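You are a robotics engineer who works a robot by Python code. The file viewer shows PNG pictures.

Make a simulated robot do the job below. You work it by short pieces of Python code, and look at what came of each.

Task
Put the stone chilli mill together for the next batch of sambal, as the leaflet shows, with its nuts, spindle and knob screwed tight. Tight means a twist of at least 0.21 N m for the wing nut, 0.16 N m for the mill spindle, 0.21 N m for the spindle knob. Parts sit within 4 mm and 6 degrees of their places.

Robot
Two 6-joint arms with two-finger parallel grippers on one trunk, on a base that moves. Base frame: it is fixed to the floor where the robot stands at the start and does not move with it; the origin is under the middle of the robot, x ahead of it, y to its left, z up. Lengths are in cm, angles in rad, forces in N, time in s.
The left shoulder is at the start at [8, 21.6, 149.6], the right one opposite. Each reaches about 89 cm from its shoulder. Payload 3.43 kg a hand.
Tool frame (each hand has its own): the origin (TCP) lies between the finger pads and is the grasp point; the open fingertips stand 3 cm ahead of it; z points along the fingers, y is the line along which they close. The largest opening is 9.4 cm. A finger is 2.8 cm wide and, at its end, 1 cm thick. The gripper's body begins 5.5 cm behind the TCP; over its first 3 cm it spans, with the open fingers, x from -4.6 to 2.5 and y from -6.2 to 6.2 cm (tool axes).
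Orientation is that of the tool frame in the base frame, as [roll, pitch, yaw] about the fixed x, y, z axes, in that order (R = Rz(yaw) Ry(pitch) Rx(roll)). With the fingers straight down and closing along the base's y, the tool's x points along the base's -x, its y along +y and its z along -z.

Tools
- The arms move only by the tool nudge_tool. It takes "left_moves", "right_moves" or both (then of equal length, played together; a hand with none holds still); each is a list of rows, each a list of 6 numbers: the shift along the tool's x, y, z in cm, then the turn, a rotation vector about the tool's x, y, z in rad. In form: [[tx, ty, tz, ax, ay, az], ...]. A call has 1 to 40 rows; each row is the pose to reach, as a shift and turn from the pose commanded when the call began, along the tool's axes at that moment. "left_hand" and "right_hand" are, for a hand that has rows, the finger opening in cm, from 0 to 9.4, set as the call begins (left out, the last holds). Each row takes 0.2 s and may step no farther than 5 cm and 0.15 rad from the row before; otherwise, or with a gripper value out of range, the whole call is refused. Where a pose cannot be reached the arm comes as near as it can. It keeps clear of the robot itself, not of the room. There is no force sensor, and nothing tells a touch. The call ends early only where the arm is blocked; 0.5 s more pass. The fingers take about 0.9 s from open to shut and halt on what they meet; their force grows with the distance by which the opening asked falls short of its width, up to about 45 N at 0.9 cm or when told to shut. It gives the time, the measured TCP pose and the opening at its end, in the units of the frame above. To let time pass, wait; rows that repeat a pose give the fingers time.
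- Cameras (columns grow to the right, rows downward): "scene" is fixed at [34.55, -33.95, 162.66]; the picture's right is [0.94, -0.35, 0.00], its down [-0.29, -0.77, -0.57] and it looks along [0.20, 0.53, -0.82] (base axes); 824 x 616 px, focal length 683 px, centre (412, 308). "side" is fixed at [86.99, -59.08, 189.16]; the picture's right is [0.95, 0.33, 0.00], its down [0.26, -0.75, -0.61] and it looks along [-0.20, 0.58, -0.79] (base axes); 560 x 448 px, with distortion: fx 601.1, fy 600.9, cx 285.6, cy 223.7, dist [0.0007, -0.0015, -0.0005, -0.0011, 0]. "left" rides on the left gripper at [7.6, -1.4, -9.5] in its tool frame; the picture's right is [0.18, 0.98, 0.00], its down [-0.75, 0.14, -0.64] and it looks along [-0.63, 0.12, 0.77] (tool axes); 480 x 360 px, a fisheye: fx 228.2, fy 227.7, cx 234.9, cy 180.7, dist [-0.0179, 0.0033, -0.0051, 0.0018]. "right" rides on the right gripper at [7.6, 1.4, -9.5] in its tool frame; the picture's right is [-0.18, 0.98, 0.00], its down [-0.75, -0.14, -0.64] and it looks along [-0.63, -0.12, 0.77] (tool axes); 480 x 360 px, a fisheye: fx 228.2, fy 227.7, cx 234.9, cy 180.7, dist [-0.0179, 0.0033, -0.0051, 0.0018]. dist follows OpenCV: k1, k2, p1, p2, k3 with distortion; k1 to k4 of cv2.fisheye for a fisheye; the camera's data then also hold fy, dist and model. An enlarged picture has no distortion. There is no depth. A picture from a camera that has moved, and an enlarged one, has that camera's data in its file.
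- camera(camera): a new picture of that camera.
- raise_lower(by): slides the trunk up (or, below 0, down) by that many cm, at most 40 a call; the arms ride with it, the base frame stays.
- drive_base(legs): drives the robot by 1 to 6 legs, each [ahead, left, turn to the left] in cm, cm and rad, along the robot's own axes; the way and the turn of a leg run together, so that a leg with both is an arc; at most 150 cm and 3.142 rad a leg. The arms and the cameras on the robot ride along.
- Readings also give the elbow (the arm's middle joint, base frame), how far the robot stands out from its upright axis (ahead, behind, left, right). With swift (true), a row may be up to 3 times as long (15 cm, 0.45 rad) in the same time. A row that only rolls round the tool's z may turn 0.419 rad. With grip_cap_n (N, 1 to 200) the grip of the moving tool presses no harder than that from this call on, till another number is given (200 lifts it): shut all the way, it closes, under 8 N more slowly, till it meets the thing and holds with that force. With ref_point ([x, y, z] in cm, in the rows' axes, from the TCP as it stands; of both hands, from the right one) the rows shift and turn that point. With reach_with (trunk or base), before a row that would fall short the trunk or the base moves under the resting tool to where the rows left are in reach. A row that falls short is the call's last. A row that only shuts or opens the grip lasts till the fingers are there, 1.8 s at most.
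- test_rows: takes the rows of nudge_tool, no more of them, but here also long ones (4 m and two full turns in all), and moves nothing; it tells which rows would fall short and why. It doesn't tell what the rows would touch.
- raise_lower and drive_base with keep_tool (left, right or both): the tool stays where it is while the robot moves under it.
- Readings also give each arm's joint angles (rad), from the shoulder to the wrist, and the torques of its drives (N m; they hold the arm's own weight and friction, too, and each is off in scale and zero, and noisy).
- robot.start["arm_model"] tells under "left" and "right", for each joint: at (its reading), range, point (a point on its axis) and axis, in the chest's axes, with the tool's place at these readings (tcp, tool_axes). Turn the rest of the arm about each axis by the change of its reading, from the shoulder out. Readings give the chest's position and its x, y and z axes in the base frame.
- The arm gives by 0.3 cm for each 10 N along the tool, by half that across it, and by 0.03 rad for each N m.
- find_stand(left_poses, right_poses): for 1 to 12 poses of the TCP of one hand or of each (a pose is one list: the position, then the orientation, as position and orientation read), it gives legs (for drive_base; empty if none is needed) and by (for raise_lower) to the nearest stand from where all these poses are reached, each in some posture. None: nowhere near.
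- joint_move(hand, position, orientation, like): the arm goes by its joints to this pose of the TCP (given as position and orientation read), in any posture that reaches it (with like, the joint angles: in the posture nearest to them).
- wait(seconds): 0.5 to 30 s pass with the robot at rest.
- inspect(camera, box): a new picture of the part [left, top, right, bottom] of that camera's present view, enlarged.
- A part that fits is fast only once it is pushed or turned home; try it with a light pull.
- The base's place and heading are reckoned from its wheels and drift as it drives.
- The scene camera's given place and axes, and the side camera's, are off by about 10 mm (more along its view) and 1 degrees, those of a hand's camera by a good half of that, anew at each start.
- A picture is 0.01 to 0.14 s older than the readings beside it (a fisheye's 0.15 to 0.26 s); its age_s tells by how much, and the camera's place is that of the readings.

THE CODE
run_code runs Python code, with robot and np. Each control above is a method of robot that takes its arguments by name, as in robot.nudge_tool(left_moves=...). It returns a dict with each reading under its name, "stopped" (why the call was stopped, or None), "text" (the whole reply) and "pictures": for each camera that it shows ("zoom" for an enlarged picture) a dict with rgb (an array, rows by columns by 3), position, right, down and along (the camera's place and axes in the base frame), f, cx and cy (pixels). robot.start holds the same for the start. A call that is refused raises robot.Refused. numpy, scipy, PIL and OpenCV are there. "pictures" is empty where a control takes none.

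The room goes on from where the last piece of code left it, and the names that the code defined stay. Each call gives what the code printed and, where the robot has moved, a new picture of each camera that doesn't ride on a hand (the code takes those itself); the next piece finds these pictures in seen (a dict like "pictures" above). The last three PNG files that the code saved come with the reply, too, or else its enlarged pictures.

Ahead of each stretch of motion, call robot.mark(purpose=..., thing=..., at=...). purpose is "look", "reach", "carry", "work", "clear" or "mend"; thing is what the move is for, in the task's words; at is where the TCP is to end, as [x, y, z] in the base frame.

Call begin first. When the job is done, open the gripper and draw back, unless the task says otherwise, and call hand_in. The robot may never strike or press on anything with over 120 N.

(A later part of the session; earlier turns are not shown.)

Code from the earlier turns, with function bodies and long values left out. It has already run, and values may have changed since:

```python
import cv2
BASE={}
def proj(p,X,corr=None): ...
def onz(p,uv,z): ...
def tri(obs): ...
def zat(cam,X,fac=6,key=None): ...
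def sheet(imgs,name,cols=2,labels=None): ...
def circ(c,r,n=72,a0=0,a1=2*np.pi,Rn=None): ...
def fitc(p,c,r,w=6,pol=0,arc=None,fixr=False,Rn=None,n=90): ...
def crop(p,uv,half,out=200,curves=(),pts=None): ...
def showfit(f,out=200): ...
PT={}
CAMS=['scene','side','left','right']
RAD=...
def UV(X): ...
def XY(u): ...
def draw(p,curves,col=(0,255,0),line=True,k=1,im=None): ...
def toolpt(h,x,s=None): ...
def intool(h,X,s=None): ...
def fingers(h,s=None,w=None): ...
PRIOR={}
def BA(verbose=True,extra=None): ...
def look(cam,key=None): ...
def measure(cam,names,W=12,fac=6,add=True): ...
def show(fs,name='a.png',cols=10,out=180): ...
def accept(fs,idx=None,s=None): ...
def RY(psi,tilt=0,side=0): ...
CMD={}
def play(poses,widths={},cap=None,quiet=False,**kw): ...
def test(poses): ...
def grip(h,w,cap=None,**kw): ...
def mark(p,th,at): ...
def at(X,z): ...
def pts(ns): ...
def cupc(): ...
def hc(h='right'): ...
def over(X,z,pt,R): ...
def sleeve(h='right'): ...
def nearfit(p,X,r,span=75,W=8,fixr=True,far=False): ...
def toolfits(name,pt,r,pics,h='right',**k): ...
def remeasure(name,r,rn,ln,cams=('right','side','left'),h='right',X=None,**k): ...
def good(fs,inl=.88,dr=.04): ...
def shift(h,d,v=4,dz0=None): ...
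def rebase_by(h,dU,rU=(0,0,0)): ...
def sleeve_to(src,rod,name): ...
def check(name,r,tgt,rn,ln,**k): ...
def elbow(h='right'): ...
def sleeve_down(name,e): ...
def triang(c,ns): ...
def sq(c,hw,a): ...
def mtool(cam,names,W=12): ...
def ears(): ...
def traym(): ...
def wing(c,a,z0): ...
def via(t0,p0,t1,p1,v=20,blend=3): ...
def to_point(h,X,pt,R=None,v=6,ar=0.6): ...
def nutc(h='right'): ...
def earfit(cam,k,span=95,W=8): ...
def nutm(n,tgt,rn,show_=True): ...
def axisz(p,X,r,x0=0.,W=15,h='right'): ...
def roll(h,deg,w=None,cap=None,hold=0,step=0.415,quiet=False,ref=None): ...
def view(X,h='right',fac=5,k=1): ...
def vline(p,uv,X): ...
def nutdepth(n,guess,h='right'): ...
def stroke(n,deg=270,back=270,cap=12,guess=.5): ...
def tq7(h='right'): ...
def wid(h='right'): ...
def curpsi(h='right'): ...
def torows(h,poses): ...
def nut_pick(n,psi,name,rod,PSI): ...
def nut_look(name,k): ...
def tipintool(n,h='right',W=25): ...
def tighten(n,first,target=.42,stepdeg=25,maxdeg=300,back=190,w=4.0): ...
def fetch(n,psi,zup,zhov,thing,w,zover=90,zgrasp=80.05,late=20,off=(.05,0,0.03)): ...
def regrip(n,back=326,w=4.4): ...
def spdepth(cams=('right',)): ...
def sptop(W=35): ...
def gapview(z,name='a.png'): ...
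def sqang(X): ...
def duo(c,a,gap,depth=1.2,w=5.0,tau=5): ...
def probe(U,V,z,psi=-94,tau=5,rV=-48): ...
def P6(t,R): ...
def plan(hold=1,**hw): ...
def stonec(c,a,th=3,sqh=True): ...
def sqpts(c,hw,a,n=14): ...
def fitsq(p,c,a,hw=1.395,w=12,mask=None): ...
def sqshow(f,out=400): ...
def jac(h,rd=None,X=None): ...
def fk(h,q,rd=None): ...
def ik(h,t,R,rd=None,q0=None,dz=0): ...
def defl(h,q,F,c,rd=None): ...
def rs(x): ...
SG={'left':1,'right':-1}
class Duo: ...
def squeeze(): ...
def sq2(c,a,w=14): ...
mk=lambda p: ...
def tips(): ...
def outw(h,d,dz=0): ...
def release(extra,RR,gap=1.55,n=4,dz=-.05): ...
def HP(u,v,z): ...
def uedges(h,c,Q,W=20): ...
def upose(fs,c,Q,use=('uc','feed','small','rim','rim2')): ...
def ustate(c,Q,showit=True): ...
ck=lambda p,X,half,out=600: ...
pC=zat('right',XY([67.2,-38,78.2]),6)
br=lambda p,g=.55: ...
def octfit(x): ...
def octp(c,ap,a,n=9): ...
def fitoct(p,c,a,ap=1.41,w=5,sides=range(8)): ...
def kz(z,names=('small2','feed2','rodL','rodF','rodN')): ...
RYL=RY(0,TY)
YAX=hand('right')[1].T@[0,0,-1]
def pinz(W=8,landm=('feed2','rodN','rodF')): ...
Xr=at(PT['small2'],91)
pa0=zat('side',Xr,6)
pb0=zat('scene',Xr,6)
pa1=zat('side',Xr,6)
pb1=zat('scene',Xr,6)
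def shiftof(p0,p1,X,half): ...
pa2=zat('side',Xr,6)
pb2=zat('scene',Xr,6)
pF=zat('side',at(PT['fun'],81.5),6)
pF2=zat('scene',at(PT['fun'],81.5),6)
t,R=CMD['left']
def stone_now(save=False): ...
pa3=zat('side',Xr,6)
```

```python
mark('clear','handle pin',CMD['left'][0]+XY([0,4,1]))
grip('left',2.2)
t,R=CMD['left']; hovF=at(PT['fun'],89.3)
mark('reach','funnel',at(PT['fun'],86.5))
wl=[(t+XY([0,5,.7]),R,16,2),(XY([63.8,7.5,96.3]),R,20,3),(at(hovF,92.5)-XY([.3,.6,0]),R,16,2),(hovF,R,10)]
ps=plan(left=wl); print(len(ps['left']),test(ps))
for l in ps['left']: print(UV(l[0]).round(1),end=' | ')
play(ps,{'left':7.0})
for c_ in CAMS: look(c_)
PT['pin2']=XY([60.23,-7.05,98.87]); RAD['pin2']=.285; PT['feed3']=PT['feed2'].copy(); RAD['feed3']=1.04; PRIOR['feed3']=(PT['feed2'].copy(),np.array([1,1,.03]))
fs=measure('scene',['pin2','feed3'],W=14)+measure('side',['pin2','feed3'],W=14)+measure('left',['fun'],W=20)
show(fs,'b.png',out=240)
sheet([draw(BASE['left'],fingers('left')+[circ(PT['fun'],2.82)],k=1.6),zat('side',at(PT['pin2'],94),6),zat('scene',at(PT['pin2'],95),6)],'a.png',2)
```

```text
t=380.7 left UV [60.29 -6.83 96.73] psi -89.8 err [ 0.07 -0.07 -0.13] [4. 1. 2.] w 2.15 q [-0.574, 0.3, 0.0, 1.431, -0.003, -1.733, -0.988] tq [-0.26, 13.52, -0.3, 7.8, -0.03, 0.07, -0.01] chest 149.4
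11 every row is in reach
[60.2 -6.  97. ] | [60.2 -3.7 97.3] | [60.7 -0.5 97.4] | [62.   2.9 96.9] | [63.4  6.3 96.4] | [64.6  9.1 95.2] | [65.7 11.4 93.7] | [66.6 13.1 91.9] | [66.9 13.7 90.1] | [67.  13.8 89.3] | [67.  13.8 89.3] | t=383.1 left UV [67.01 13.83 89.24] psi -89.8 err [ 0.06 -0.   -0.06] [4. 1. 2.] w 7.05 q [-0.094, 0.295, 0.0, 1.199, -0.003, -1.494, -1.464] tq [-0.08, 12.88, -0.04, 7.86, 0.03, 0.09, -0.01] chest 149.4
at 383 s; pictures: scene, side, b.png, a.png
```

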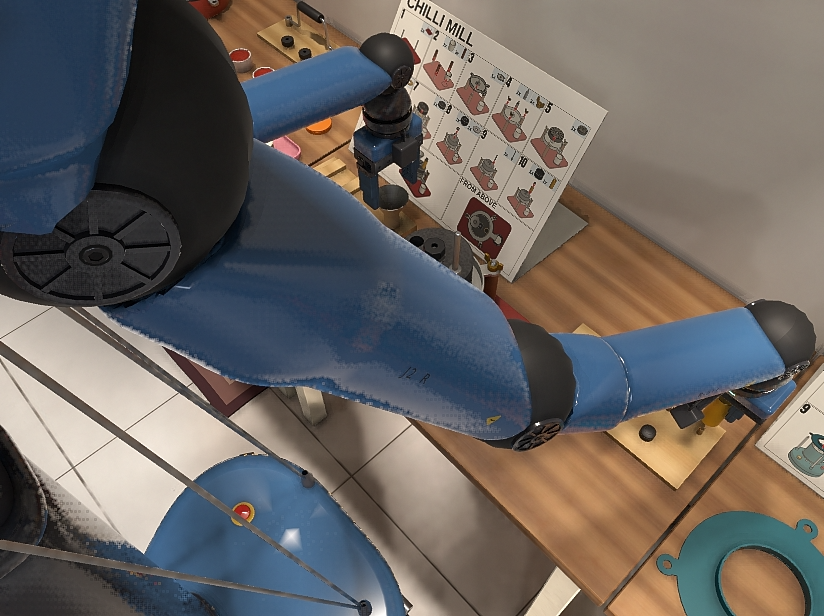

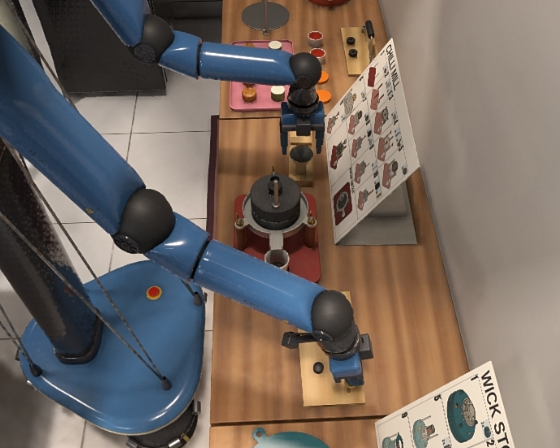

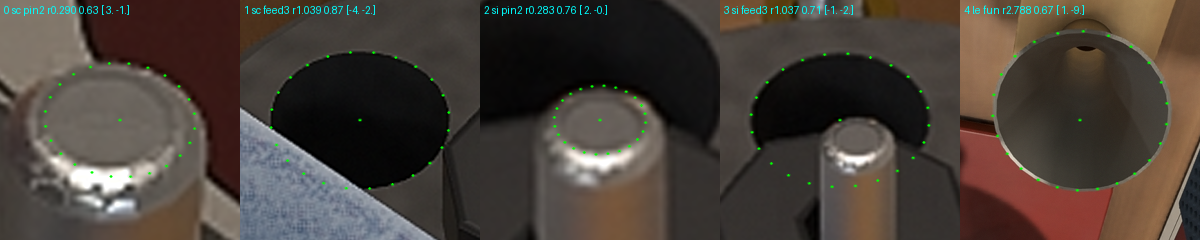

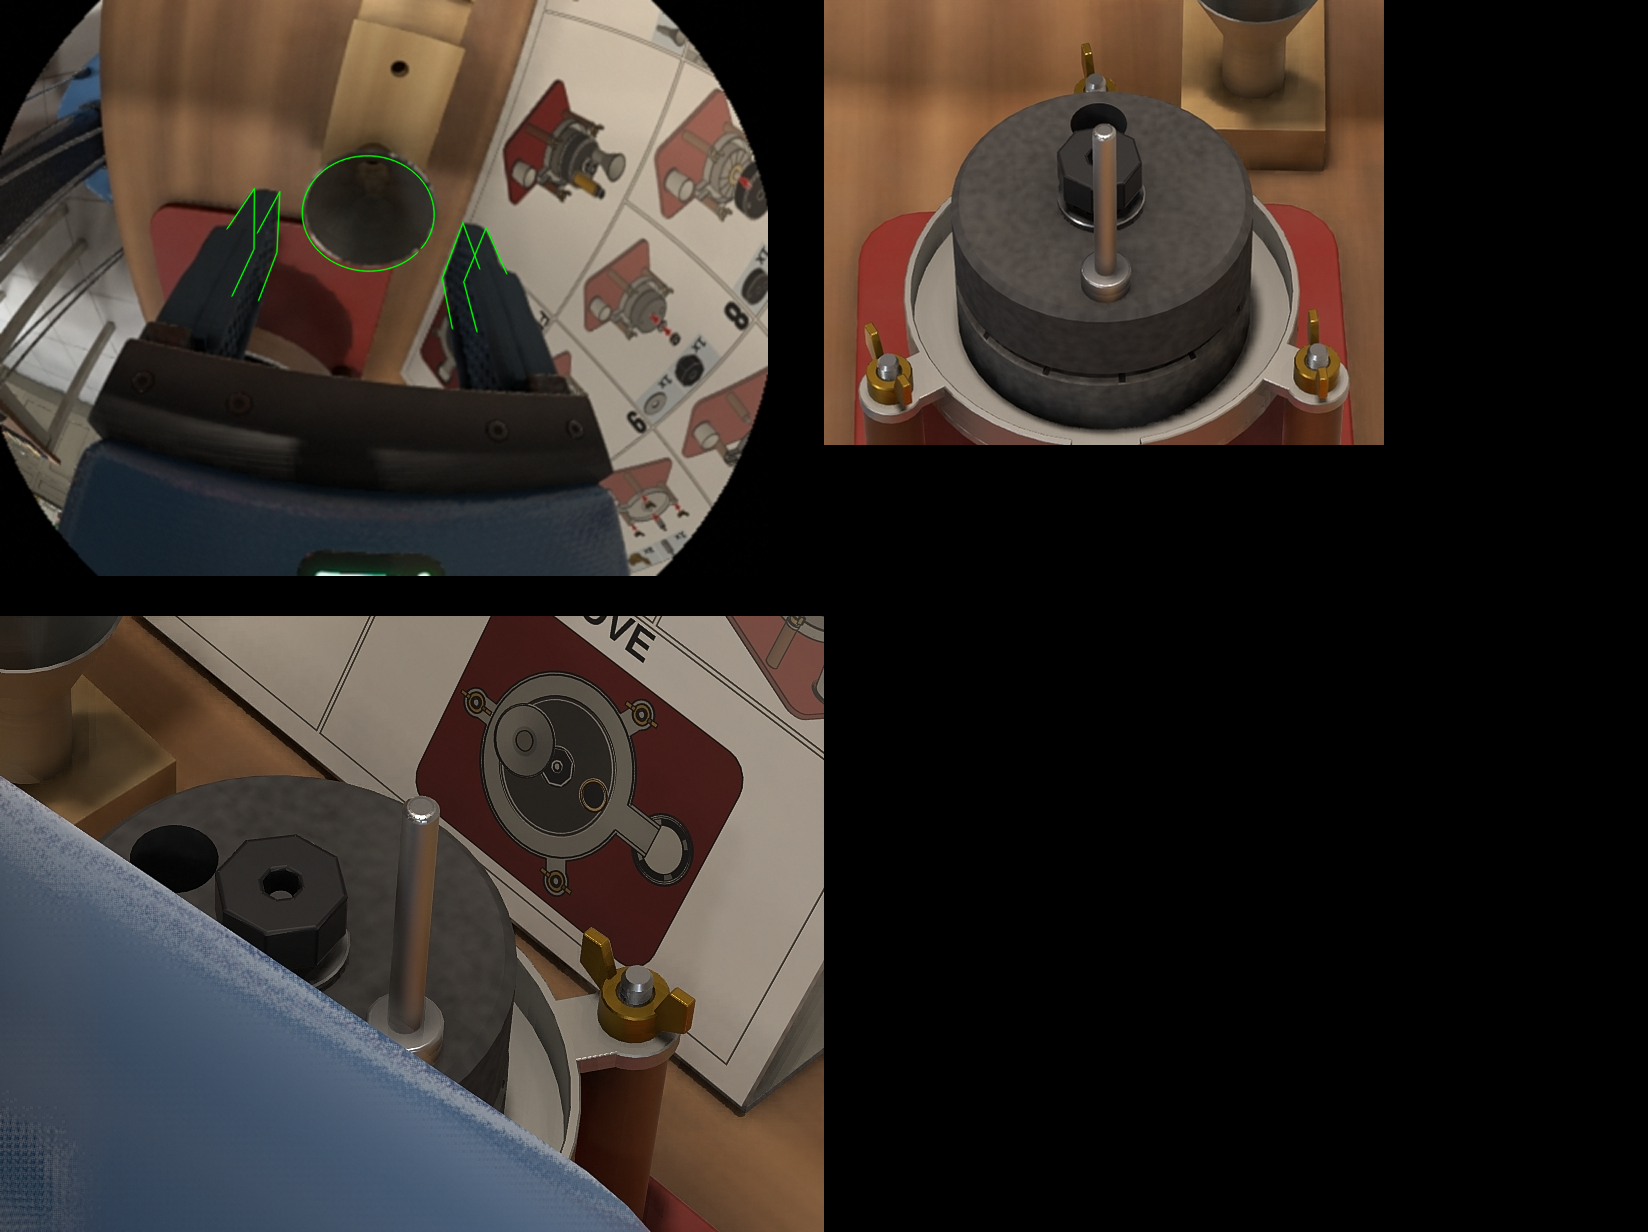

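```python
g=[]
for f in (fs[0],fs[2]):
    p=f['p']; X0=onz(p,f['uv']+([-1.2,0] if p['cam']=='scene' else [0,0]),98.87); h_=fitc(p,X0,.25,w=2.5,pol=0); h_['n']='pin2'; h_['d']=h_['uv']-proj(p,PT['pin2'])[0]; g.append(h_)
show(g,'b.png',out=300)
accept(g,s=.7); accept(fs,[1,3],s=.7); accept(fs,[4],s=2.); BA(False); pts(['pin2','feed3','fun']); hc('left')
d_=UV(PT['feed3']-PT['pin2']); print('stone angle',np.degrees(np.arctan2(-d_[0],d_[1])))
look('right'); f=mtool('right',['@Ry'],W=10)[0]; print('yel top in tool now',intool('right',f['c']),f['r'],f['inl'])
YB=PT['@Ry']+YAX*6.17; p=zat('right',toolpt('right',YB),5); fb=nearfit(p,toolpt('right',YB),1.29,span=70,W=8); print('bottom',YB,intool('right',fb['c']),fb['inl'])
sheet([showfit(fb,500)],'a.png',1)
tr,Rr0=CMD['right']
w1=to_point('right',at(PT['pin2'],100.7),YB,RYL,18,ar=.4); w2=to_point('right',at(PT['pin2'],99.45),YB,RYL,4,ar=.4)
wr=[(XY([70.5,-36,100]),RYL,20,5),(XY([63.5,-16.5,107]),RYL,20,4),(w1[0],w1[1],16,.8),w2]
ps=plan(right=wr); print(len(ps['right']),test(ps))
for l in ps['right']: print(UV(l[0]+l[1]@YB).round(1),end=' | ')
```

```text
pin2 UV [60.296 -7.059 98.871] [0.023 0.04  0.049]
feed3 UV [60.251  0.594 90.585] [0.02  0.032 0.027]
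fun UV [66.96  13.853 84.674] [0.022 0.03  0.037]
hand-cmd left [ 0.005 -0.136 -0.051] [4.5 1.2 0.8]
stone angle 0.3373426925417413
yel top in tool now [-0.216 -0.02   0.046] 0.45249726297799314 0.8888888888888888
bottom [ 1.392 -0.032  6.003] [ 1.425 -0.033  5.994] 1.0
16 every row is in reach
[ 72.9 -42.5  82.5] | [ 72.5 -41.3  84.7] | [ 71.9 -39.4  87.9] | [ 71.2 -37.4  91.2] | [ 70.2 -34.7  93.8] | [ 69.1 -31.5  95.5] | [ 67.8 -28.   96.7] | [ 66.6 -24.5  98. ] | [ 65.3 -21.1  99.2] | [ 64.1 -17.7 100.3] | [ 62.9 -14.5 100.8] | [ 61.8 -11.5 100.9] | [ 60.7  -8.7 100.9] | [ 60.2  -7.2 100.3] | [60.2 -7.2 99.7] | [60.2 -7.2 99.7] |
at 383 s; pictures: scene, side, b.png, a.png
```

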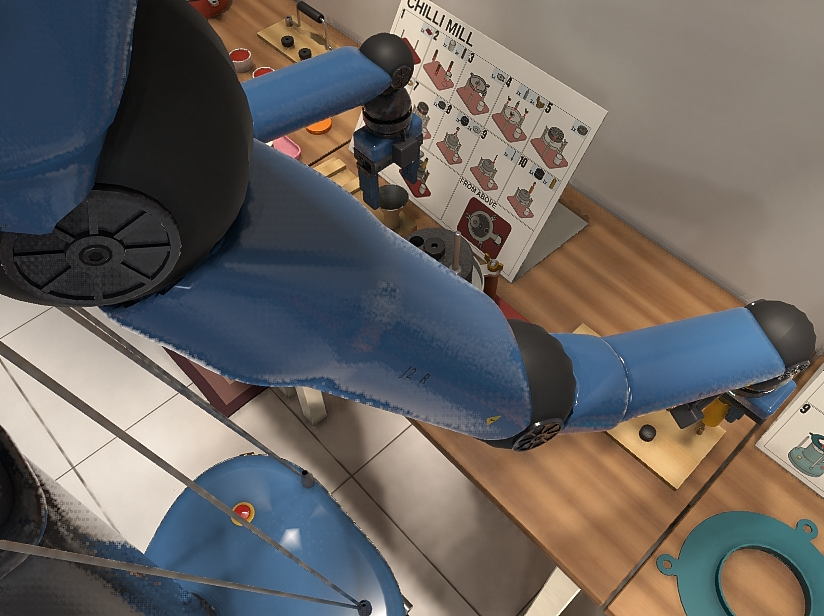

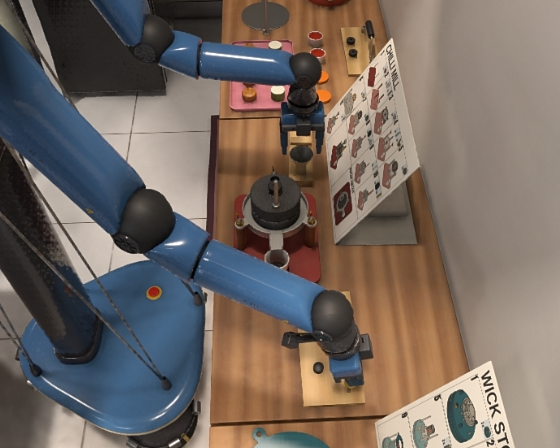

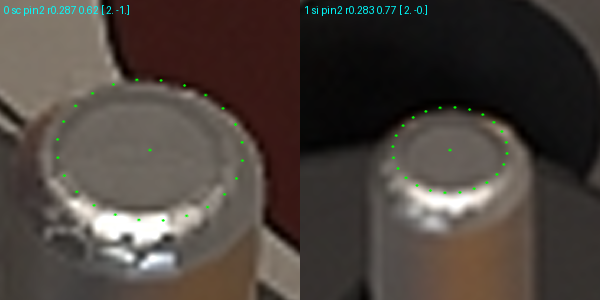

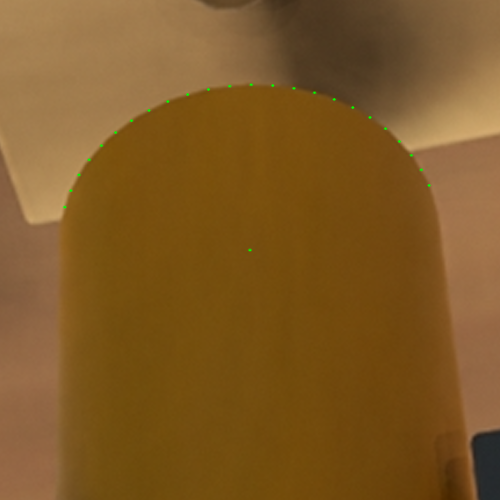

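```python
YB=np.array([1.41,-.03,6.0]); PT['@Ryb']=YB.copy()
wf=to_point('left',PT['fun'],[0,0,1.75],RY(-90),5,ar=.6)
pl=plan(left=[(at(wf[0],88.7),wf[1],4,.3),wf])['left']; pr=ps['right']; pl+=[pl[-1]]*(len(pr)-len(pl))
mark('carry','yellow handle sleeve',over(PT['pin2'],91.4,YB,RYL))
play({'left':pl,'right':pr})
for c_ in CAMS: look(c_)
fs=measure('right',['rodF','rodN','rodL','feed3','cup2'],W=25)+measure('left',['fun'],W=20); show(fs,'b.png',out=220)
Xp=toolpt('right',YB); pp={c_:zat(c_,Xp,6 if c_!='right' else 4) for c_ in('right','scene','side')}
sheet([draw(BASE['right'],[],k=1.6)]+[draw(pp[c_],[circ(Xp,1.29),circ(PT['pin2'],.29)],k=k) for c_,k in(('right',1.4),('scene',1),('side',1.4))],'a.png',2)
```

```text
t=386.5 left UV [66.97 13.86 86.47] psi -89.8 err [ 0.01 -0.12 -0.01] [6. 1. 3.] w 7.05 q [-0.094, 0.319, 0.0, 1.075, -0.003, -1.393, -1.466] tq [0.14, 12.94, 0.21, 7.61, 0.04, 0.04, -0.07] chest 149.4
t=386.5 right UV [ 59.92  -7.09 105.76] psi 0.1 err [-0.07  0.09 -0.05] [6. 0. 4.] w 2.5 q [-0.492, 0.113, 0.0, 1.948, -0.119, -1.824, 0.435] tq [-0.68, 10.89, -0.39, 8.0, -0.09, 0.23, 0.09] chest 149.4
at 387 s; pictures: scene, side, b.png, a.png
```

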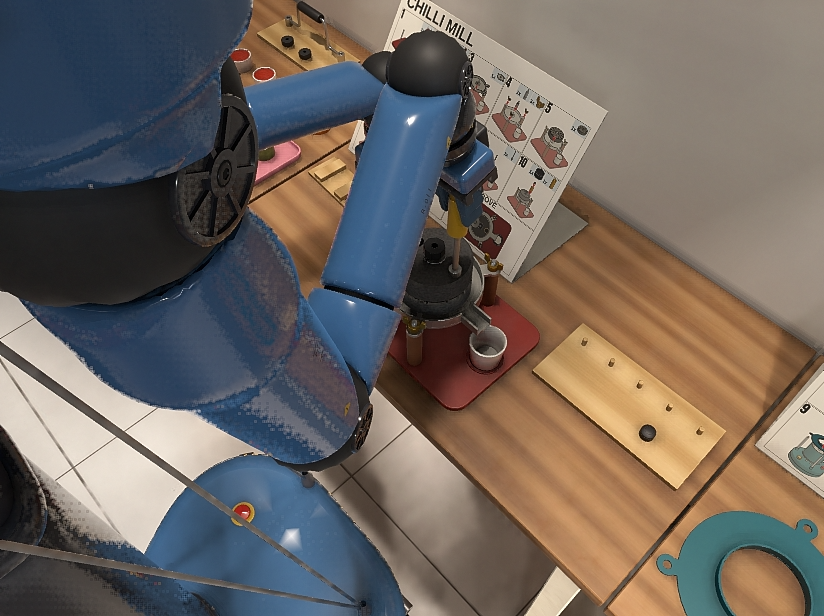

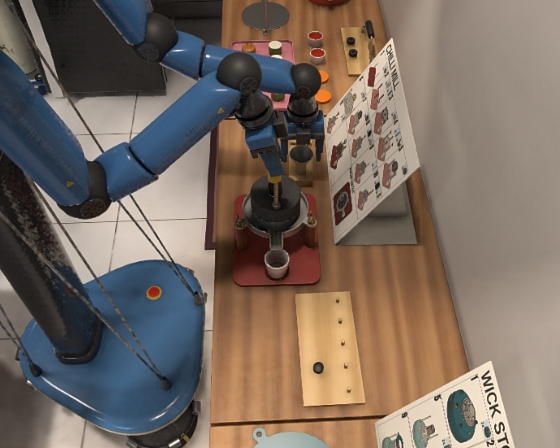

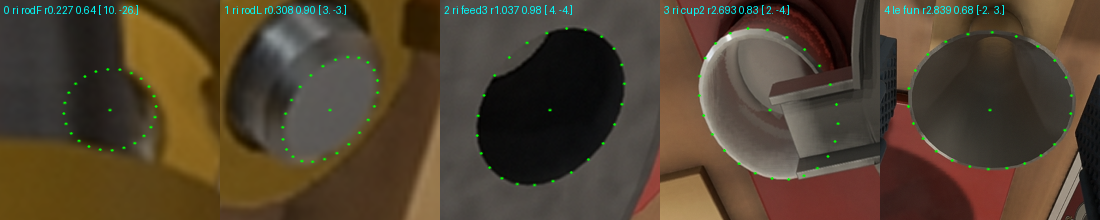

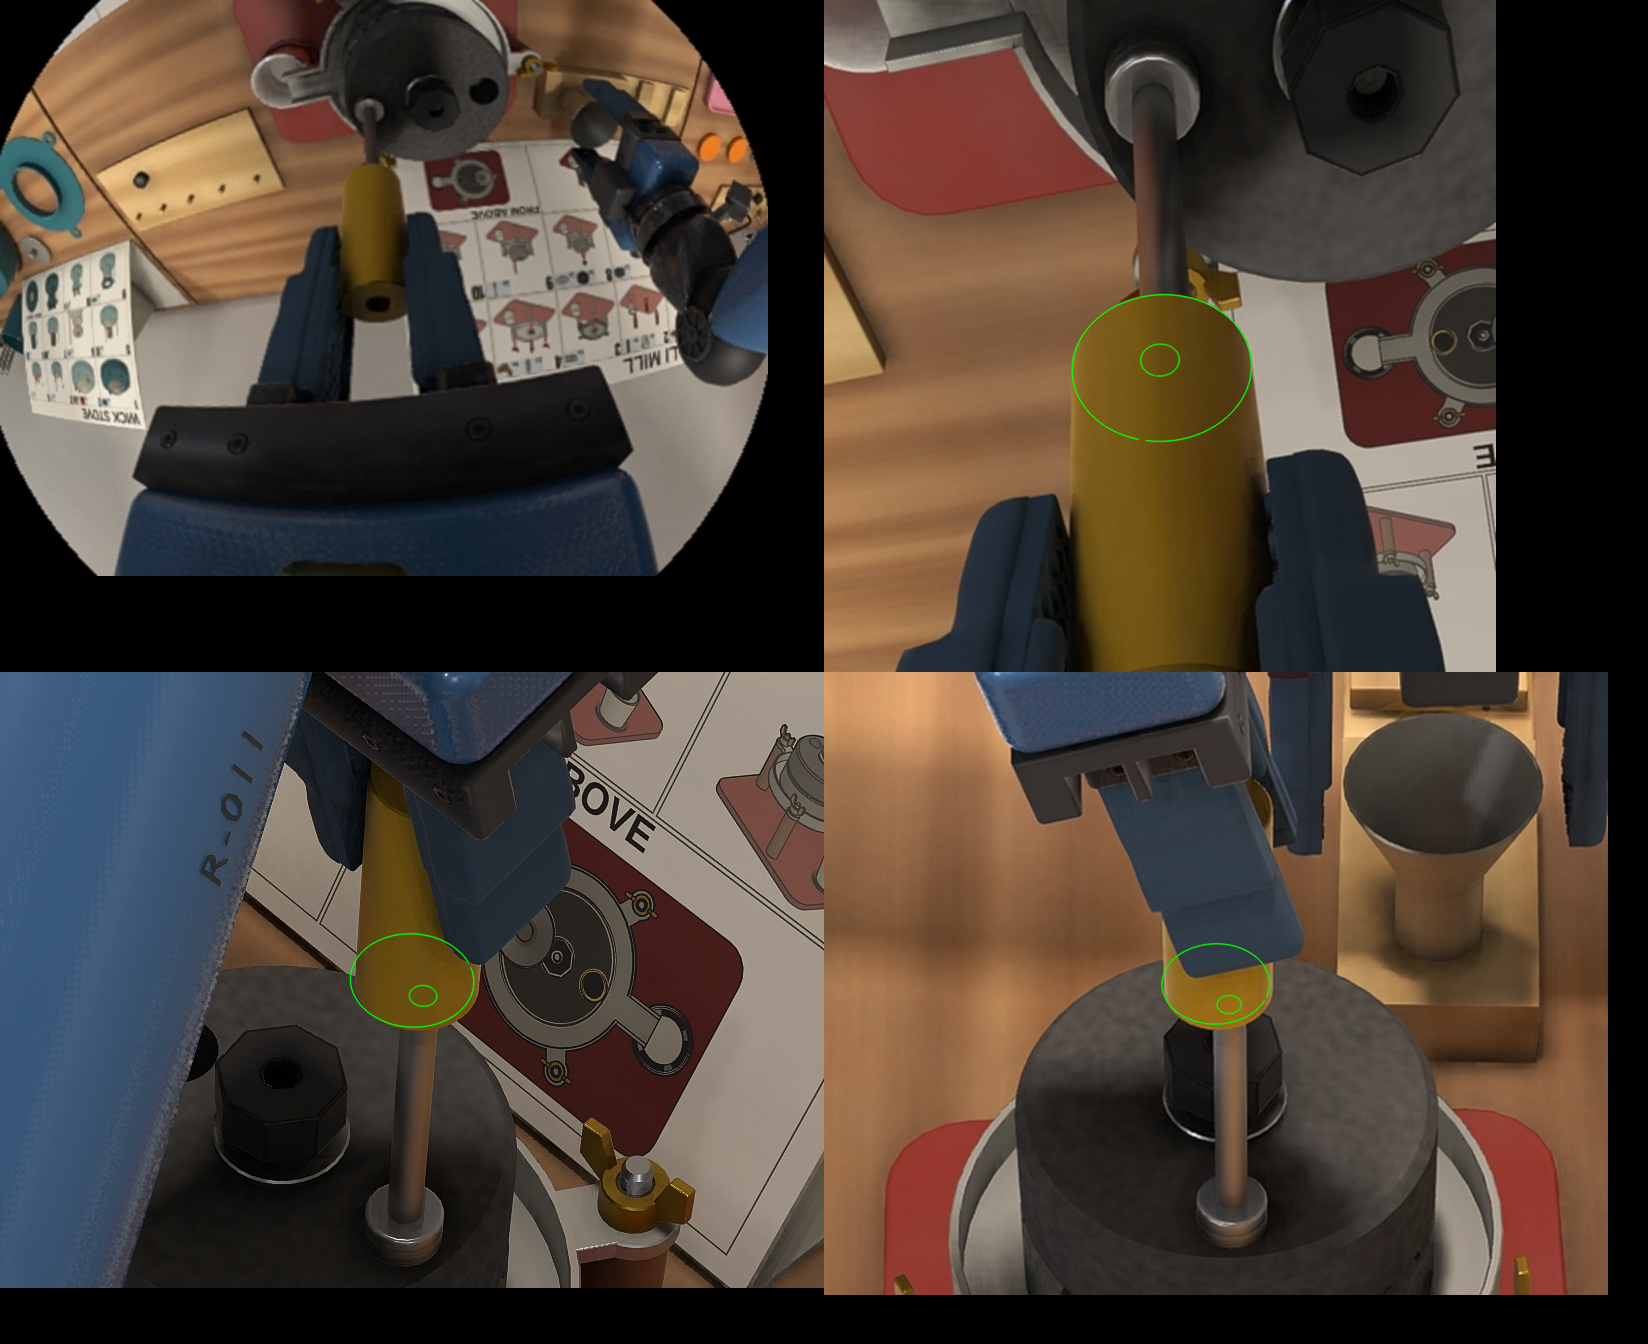

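```python
accept(fs,[1,2,3],s=.7); RAD['@Ryb']=1.29; PRIOR['@Ryb']=(YB.copy(),.08)
f2=toolfits('@Ryb',None,1.29,[pp[c_] for c_ in('right','scene','side')],'right',span=70,W=8); show(f2,'a.png',out=400)
accept(f2,good(f2,.8),s=.6); BA(False); hc('right')
Xb=toolpt('right',PT['@Ryb']); Xt=toolpt('right',PT['@Ry']); print('bottom',UV(Xb),PT['@Ryb'],'top',UV(Xt),'pin',UV(PT['pin2']))
X,e=tri([(f['p'],f['uv']) for f in f2]); print(UV(X),e)
# pin shaft line in the side and scene pictures (check of its lean)
for c_ in('side','scene'):
    p=pp[c_]; f=nearfit(p,at(PT['pin2'],90.62),.89,span=70,W=8); print(c_,'collar bottom',UV(f['c']),f['inl'])
```

```text
hand-cmd right [-0.143  0.094 -0.111] [ 6.5 -0.9  4.4]
bottom [60.053 -7.094 99.496] [ 1.406 -0.043  6.047] top [ 60.077  -7.1   105.712] pin [60.296 -7.058 98.878]
[60.055 -7.095 99.489] [0.012 0.007 0.011]
side collar bottom [60.213 -7.024 90.62 ] 0.7888888888888889
scene collar bottom [60.266 -7.021 90.62 ] 1.0
at 387 s; pictures: a.png
```

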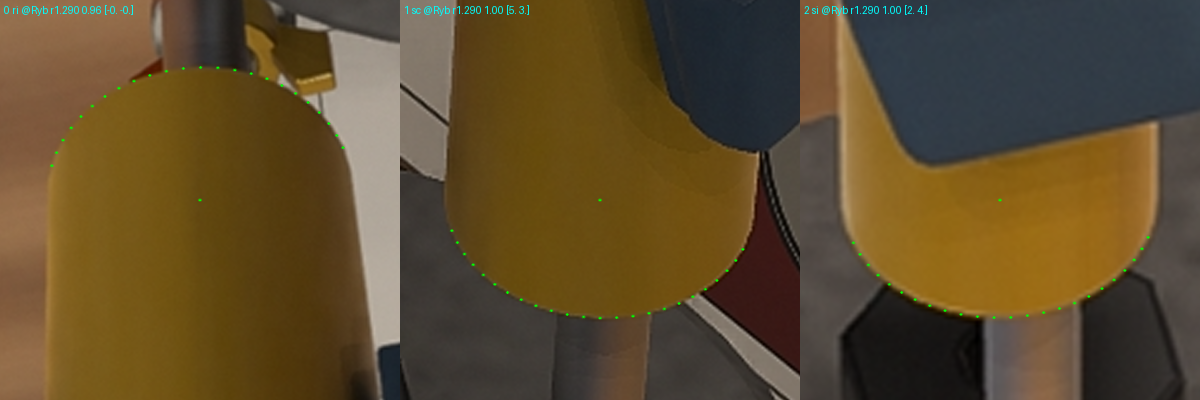

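```python
t,R=CMD['right']; e=XY([.22,.04,0])
play(plan(right=[(t+e+[0,0,-.22],R,1.5,.08),(t+e+[0,0,-1.6],R,2.5)]))
def ystate(W=10):
    for c_ in('right','scene','side'): look(c_)
    Xp=toolpt('right',PT['@Ryb']); pp=[zat(c_,Xp,6 if c_!='right' else 4) for c_ in('right','scene','side')]
    f2=toolfits('@Ryb',None,1.29,pp,'right',span=70,W=W); show(f2,'a.png',out=400); ok=[f for f in f2 if f['inl']>.8 and f['p']['cam']!='right']
    if len(ok)>1: X,e=tri([(f['p'],f['uv']) for f in ok]); print('bottom by fixed cameras',UV(X),e)
    print('by hand',UV(Xp))
    return pp
pp=ystate()
```

```text
t=387.7 right UV [ 60.14  -6.98 104.19] psi 0.4 err [-0.06  0.15 -0.02] [ 6. -3.  8.] w 2.5 q [-0.489, 0.105, 0.0, 1.908, -0.117, -1.773, 0.436] tq [0.57, 10.23, 0.07, 7.75, -0.13, 0.22, 0.04] chest 149.4
bottom by fixed cameras [60.336 -7.076 97.904] [0.007 0.007]
by hand [60.344 -6.969 97.895]
at 388 s; pictures: scene, side, a.png
```

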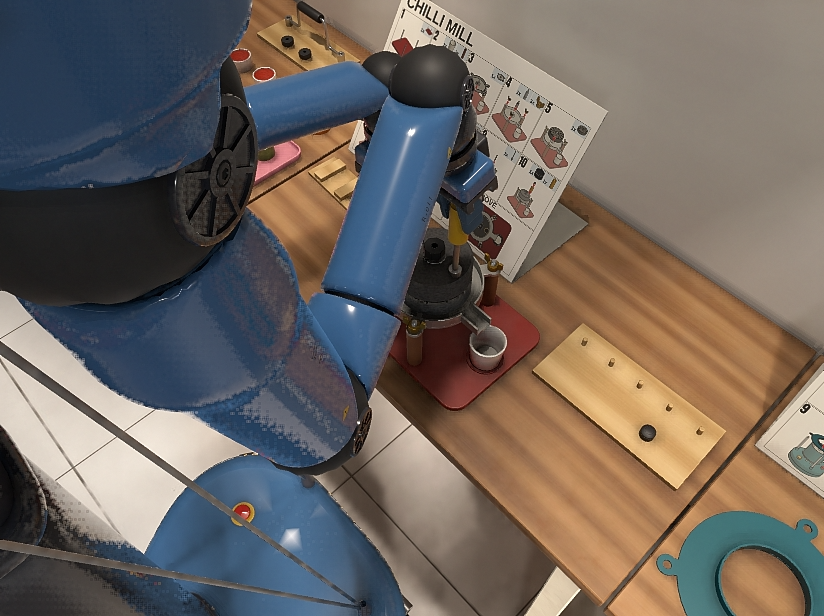

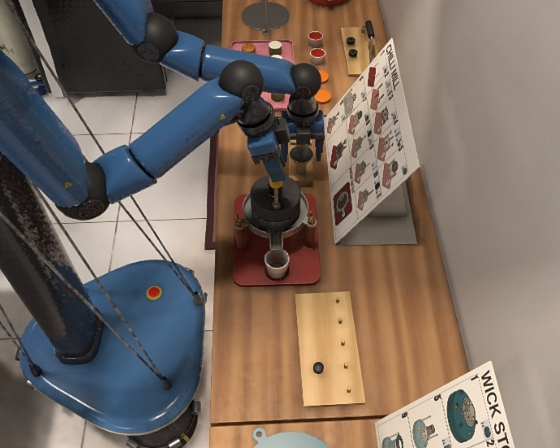

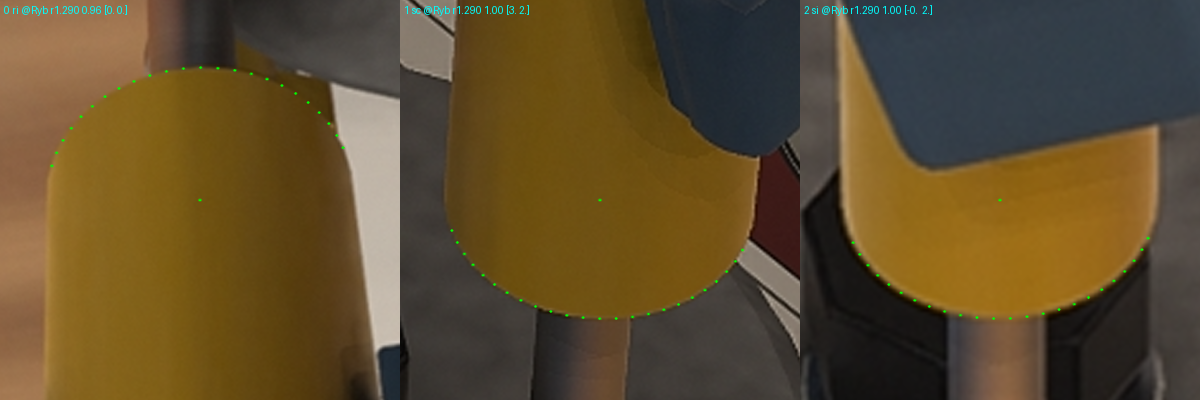

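```python
t,R=CMD['right']
play(plan(right=[(t+XY([-.06,.02,-1.5]),R,4,.5),(t+XY([-.09,.04,-5.8]),R,7,.3),(t+XY([-.09,.04,-6.5]),R,3)]))
pp=ystate()
sheet([pp[1],draw(pp[2],[],k=1.4)],'b.png',2)
```

```text
t=389.5 right UV [60.14 -7.03 97.84] psi 0.2 err [0.02 0.07 0.13] [ 9. -5.  6.] w 2.5 q [-0.49, 0.065, 0.0, 1.751, -0.113, -1.574, 0.463] tq [0.06, 8.54, -0.43, 6.05, -0.2, 0.01, 0.13] chest 149.43
bottom by fixed cameras [60.254 -6.987 91.495] [0.005 0.005]
by hand [60.351 -7.023 91.562]
at 390 s; pictures: scene, side, a.png, b.png
```

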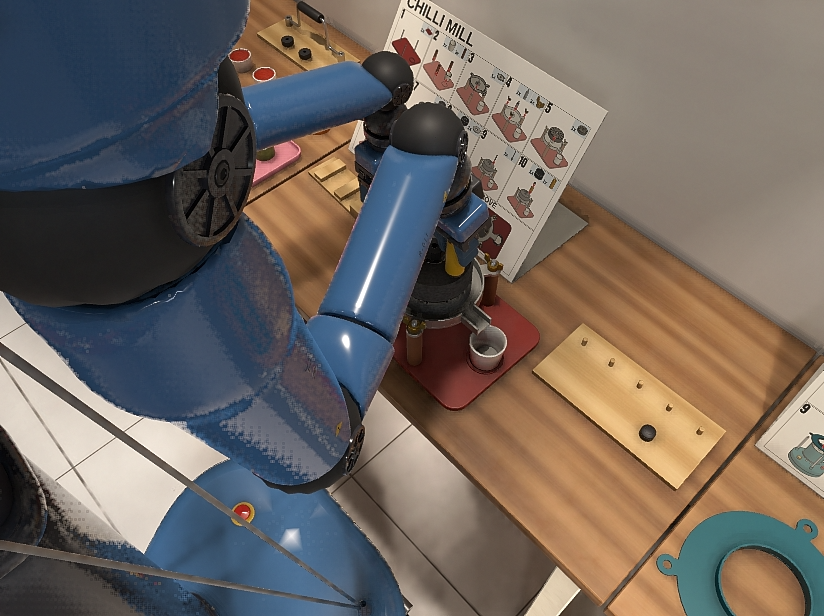

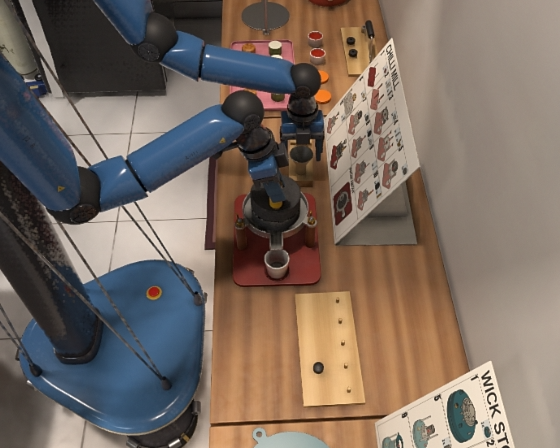

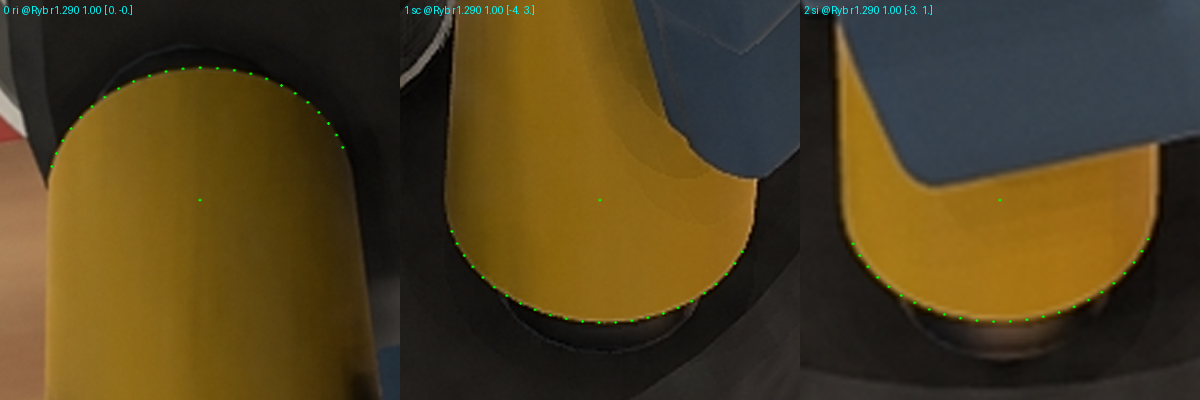

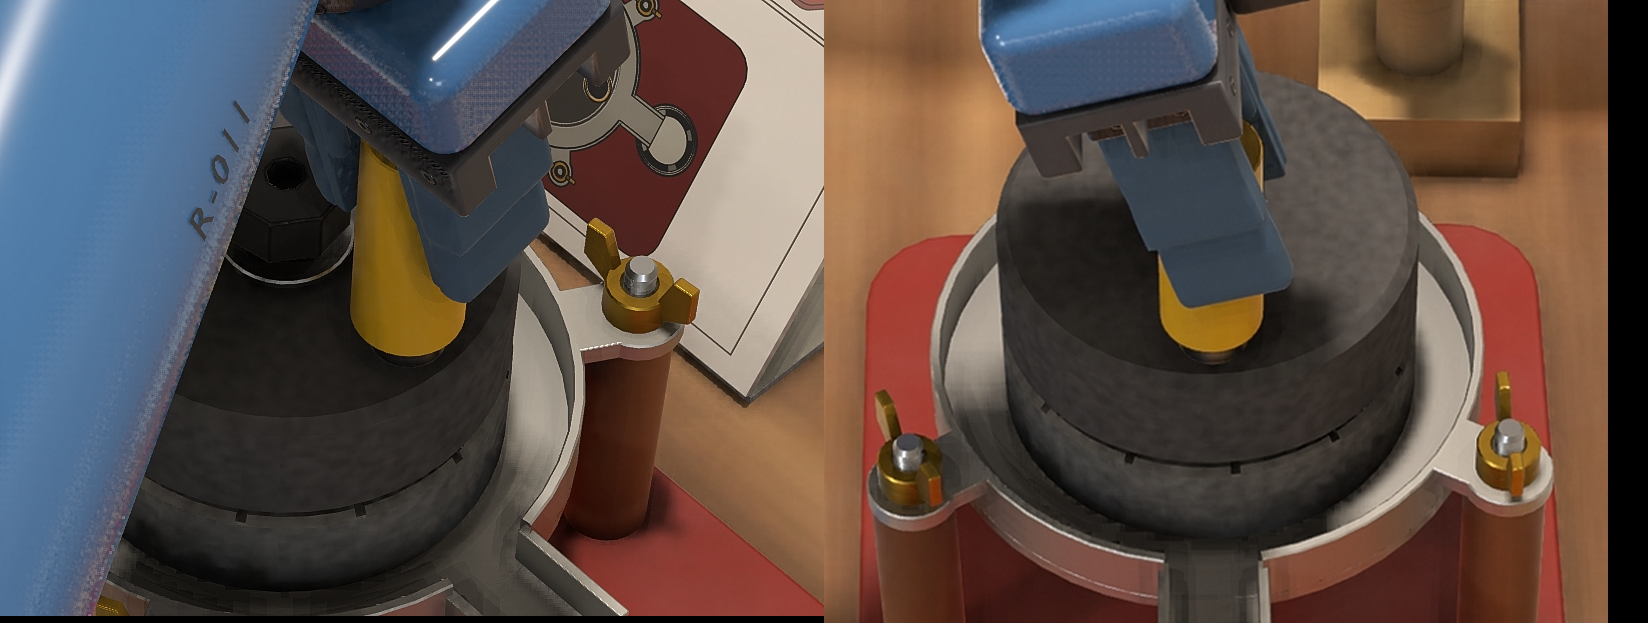

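```python
mark('clear','yellow handle sleeve',CMD['right'][0]+[0,0,6])
play({h:[CMD[h]] for h in SG},{'left':0,'right':3.6})
for c_ in CAMS: look(c_)
Xc=XY([67.52,-38.05,78.1]); pcs=[pC,zat('scene',Xc,6),zat('side',Xc,6)]; fc=[]
for p in pcs:
    f=nearfit(p,Xc,1.08,span=80,W=8,fixr=False,far=True); fc.append(f)
X,e=tri([(f['p'],f['uv']) for f in fc]); print('cap rim',UV(X),e,[(round(f['r'],3),round(f['inl'],2)) for f in fc])
fc=[nearfit(p,X,1.08,span=80,W=3,fixr=False,far=True) for p in pcs]; X,e=tri([(f['p'],f['uv']) for f in fc]); print('cap rim',UV(X),e,[(round(f['r'],3),round(f['inl'],2)) for f in fc])
r=np.mean([f['r'] for f in fc])
ims=[]
for p in pcs:
    q=dict(p); q['rgb']=br(p,.6); ims.append(crop(q,proj(p,X)[0],np.abs(proj(p,circ(X,1.1))-proj(p,X)).max()*1.9,600,[proj(p,circ(X,r,24)),proj(p,circ(at(X,76.9),r,24))]))
sheet(ims,'a.png',3)
sheet([zat('left',PT['fun'],2.2),zat('right',at(PT['pin2'],97),3)],'b.png',2)
```

```text
t=390.9 left UV [66.95 13.78 86.35] psi -89.8 err [-0.01 -0.2  -0.13] [6. 1. 3.] w 5.47 q [-0.093, 0.321, 0.0, 1.072, -0.003, -1.393, -1.466] tq [0.01, 14.0, 0.45, 8.0, 0.1, 0.1, -0.05] chest 149.44
t=390.9 right UV [60.07 -7.1  97.66] psi 0.4 err [-0.04 -0.   -0.05] [1. 4. 7.] w 3.61 q [-0.492, 0.068, 0.0, 1.744, -0.117, -1.58, 0.463] tq [0.51, 10.56, -0.14, 7.63, -0.14, 0.12, 0.07] chest 149.44
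cap rim [ 67.533 -37.984  78.035] [0.012 0.006 0.008] [(np.float64(1.038), np.float64(1.0)), (np.float64(1.041), np.float64(1.0)), (np.float64(1.038), np.float64(1.0))]
cap rim [ 67.534 -37.984  78.034] [0.012 0.006 0.008] [(np.float64(1.043), np.float64(1.0)), (np.float64(1.042), np.float64(1.0)), (np.float64(1.039), np.float64(1.0))]
at 391 s; pictures: scene, side, a.png, b.png
```

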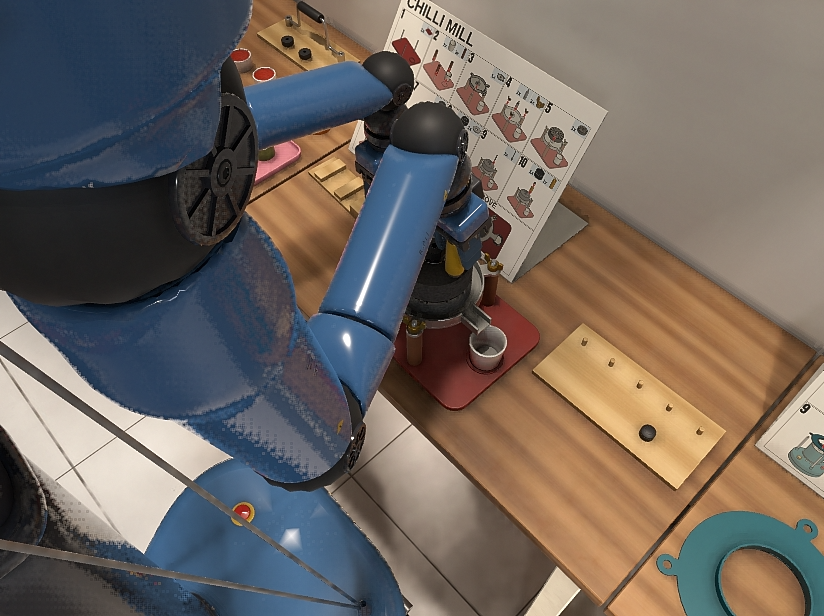

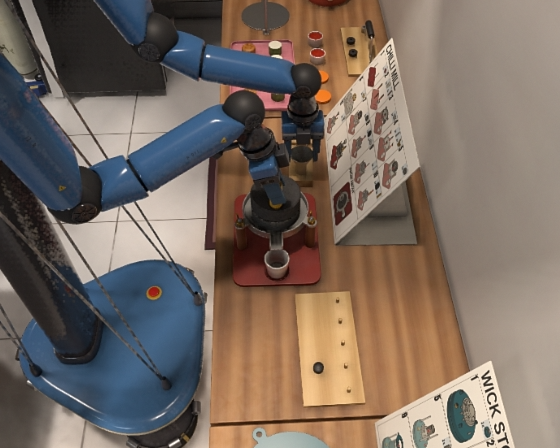

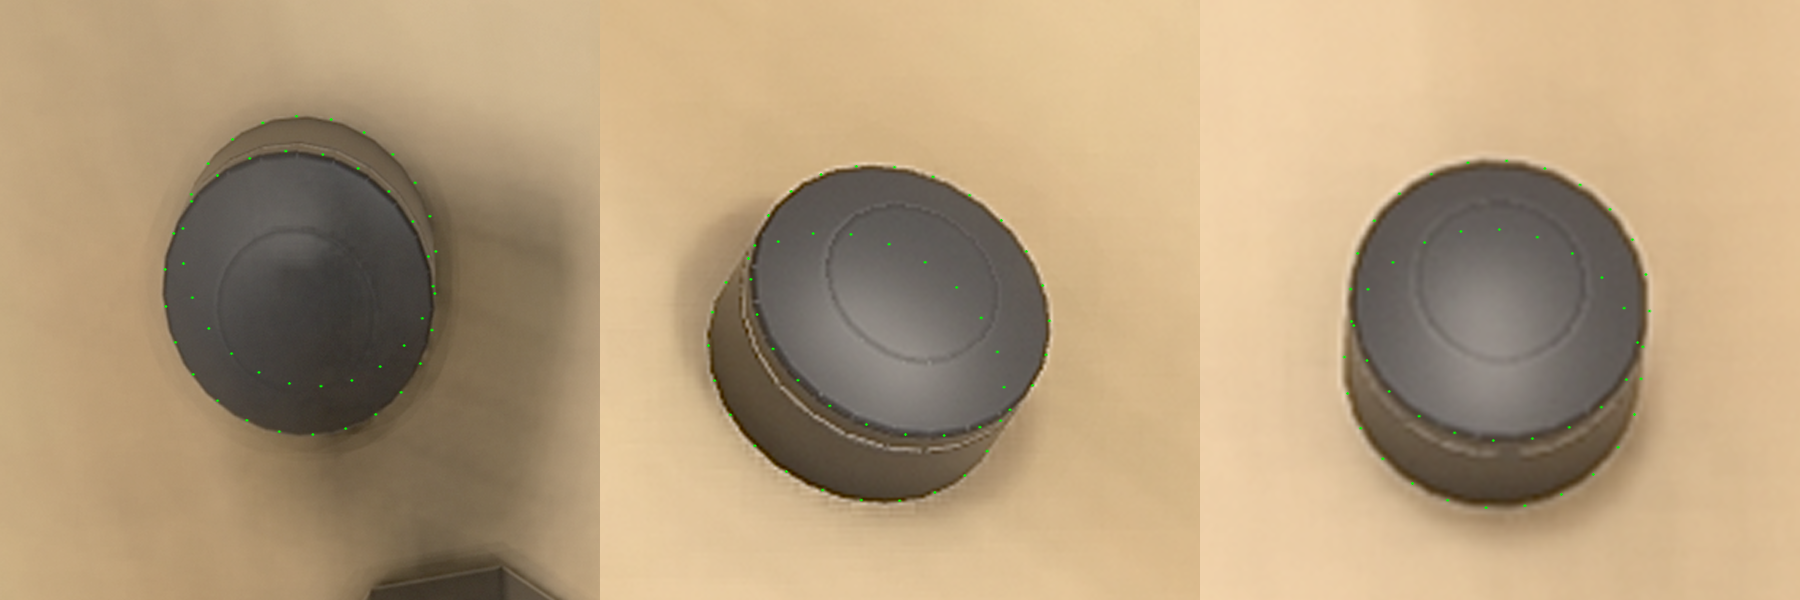

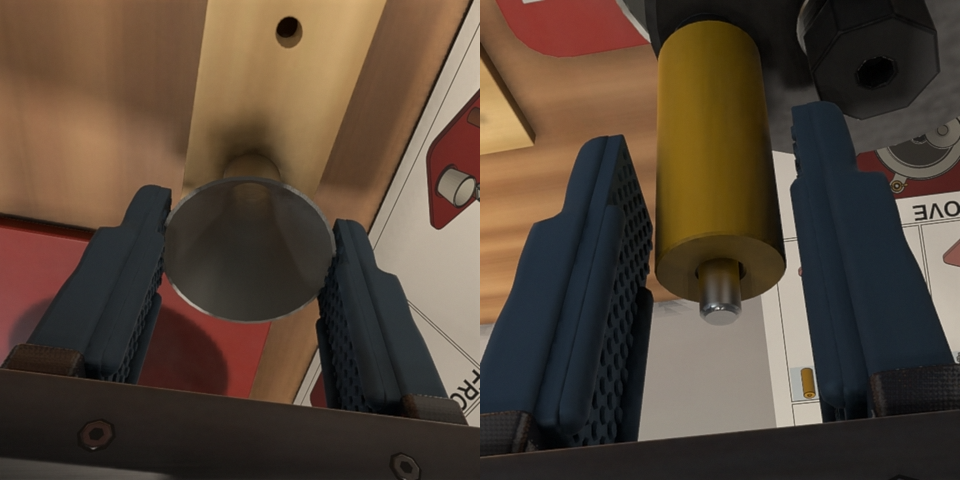

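```python
PT['cap']=X.copy(); RAD['cap']=1.04
for f in fc: f['n']='cap'
accept(fc,s=.6)
fp=measure('right',['pin2'],W=25); print([(f['d'],f['r'],f['inl'],UV(f['c'])) for f in fp])
RC=RY(0,8); CP=np.array([.4,0,3.0])
gC=over(PT['cap'],77.18,CP,RC); print(UV(gC),'lowest',(gC+RC@[1.4,0,3])[2])
tr,Rr0=CMD['right']
wr=[(at(tr,103.8),Rr0,14,1.3),(XY([64,-22,98]),RY(0,11),20,6),(gC+[0,0,6]+XY([-.5,2,0]),RC,18,3),(gC+[0,0,2.4],RC,10)]
ps=plan(right=wr); print(len(ps['right']),test({'right':ps['right']+[(gC,RC)]}))
for l in ps['right']: print(UV(l[0]).round(1),end=' | ')
mark('reach','handle cap',gC)
play(ps)
for c_ in CAMS: look(c_)
p=zat('right',PT['cap'],6); f=nearfit(p,PT['cap'],1.04,span=85,W=18,far=True); f['n']='cap'
PT['pin3']=PT['pin2'].copy(); RAD['pin3']=.285; PT['feed4']=PT['feed3'].copy(); RAD['feed4']=1.04; PRIOR['feed4']=(PT['feed2'].copy(),np.array([1,1,.03]))
fs=measure('scene',['pin3','feed4'],W=14)+measure('side',['pin3','feed4'],W=14)
show([f]+fs,'b.png',out=300)
sheet([draw(BASE['right'],fingers('right'),k=1.6),zat('side',at(PT['pin2'],94),6),zat('scene',at(PT['pin2'],95),6)],'a.png',2)
```

```text
[(array([-5.342, -7.991]), np.float64(0.2916104734234464), np.float64(0.9222222222222223), array([60.14 , -7.079, 98.878]))]
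[ 67.512 -37.984  80.206] lowest 77.04082689903994
16 every row is in reach
[60.1 -7.1 98.5] | [ 60.1  -7.1 100.9] | [ 60.3  -7.7 103.5] | [ 61.2 -11.1 102.2] | [ 62.1 -14.6 100.9] | [ 63.  -18.1  99.5] | [ 63.8 -21.3  97.8] | [ 64.5 -24.3  95.9] | [ 65.1 -27.   93.8] | [ 65.6 -29.6  91.6] | [ 66.2 -32.2  89.4] | [ 66.8 -34.8  87.2] | [ 67.1 -36.5  85.1] | [ 67.4 -37.6  83.3] | [ 67.5 -38.   82.6] | [ 67.5 -38.   82.6] | t=394.3 right UV [ 67.43 -37.94  82.56] psi 0.3 err [-0.08  0.04 -0.05] [ 8. -3.  6.] w 3.61 q [0.29, 0.375, 0.0, 0.85, 0.054, -1.091, -0.328] tq [-0.37, 14.04, 0.0, 7.02, -0.09, 0.03, 0.11] chest 149.44
at 394 s; pictures: scene, side, b.png, a.png
```

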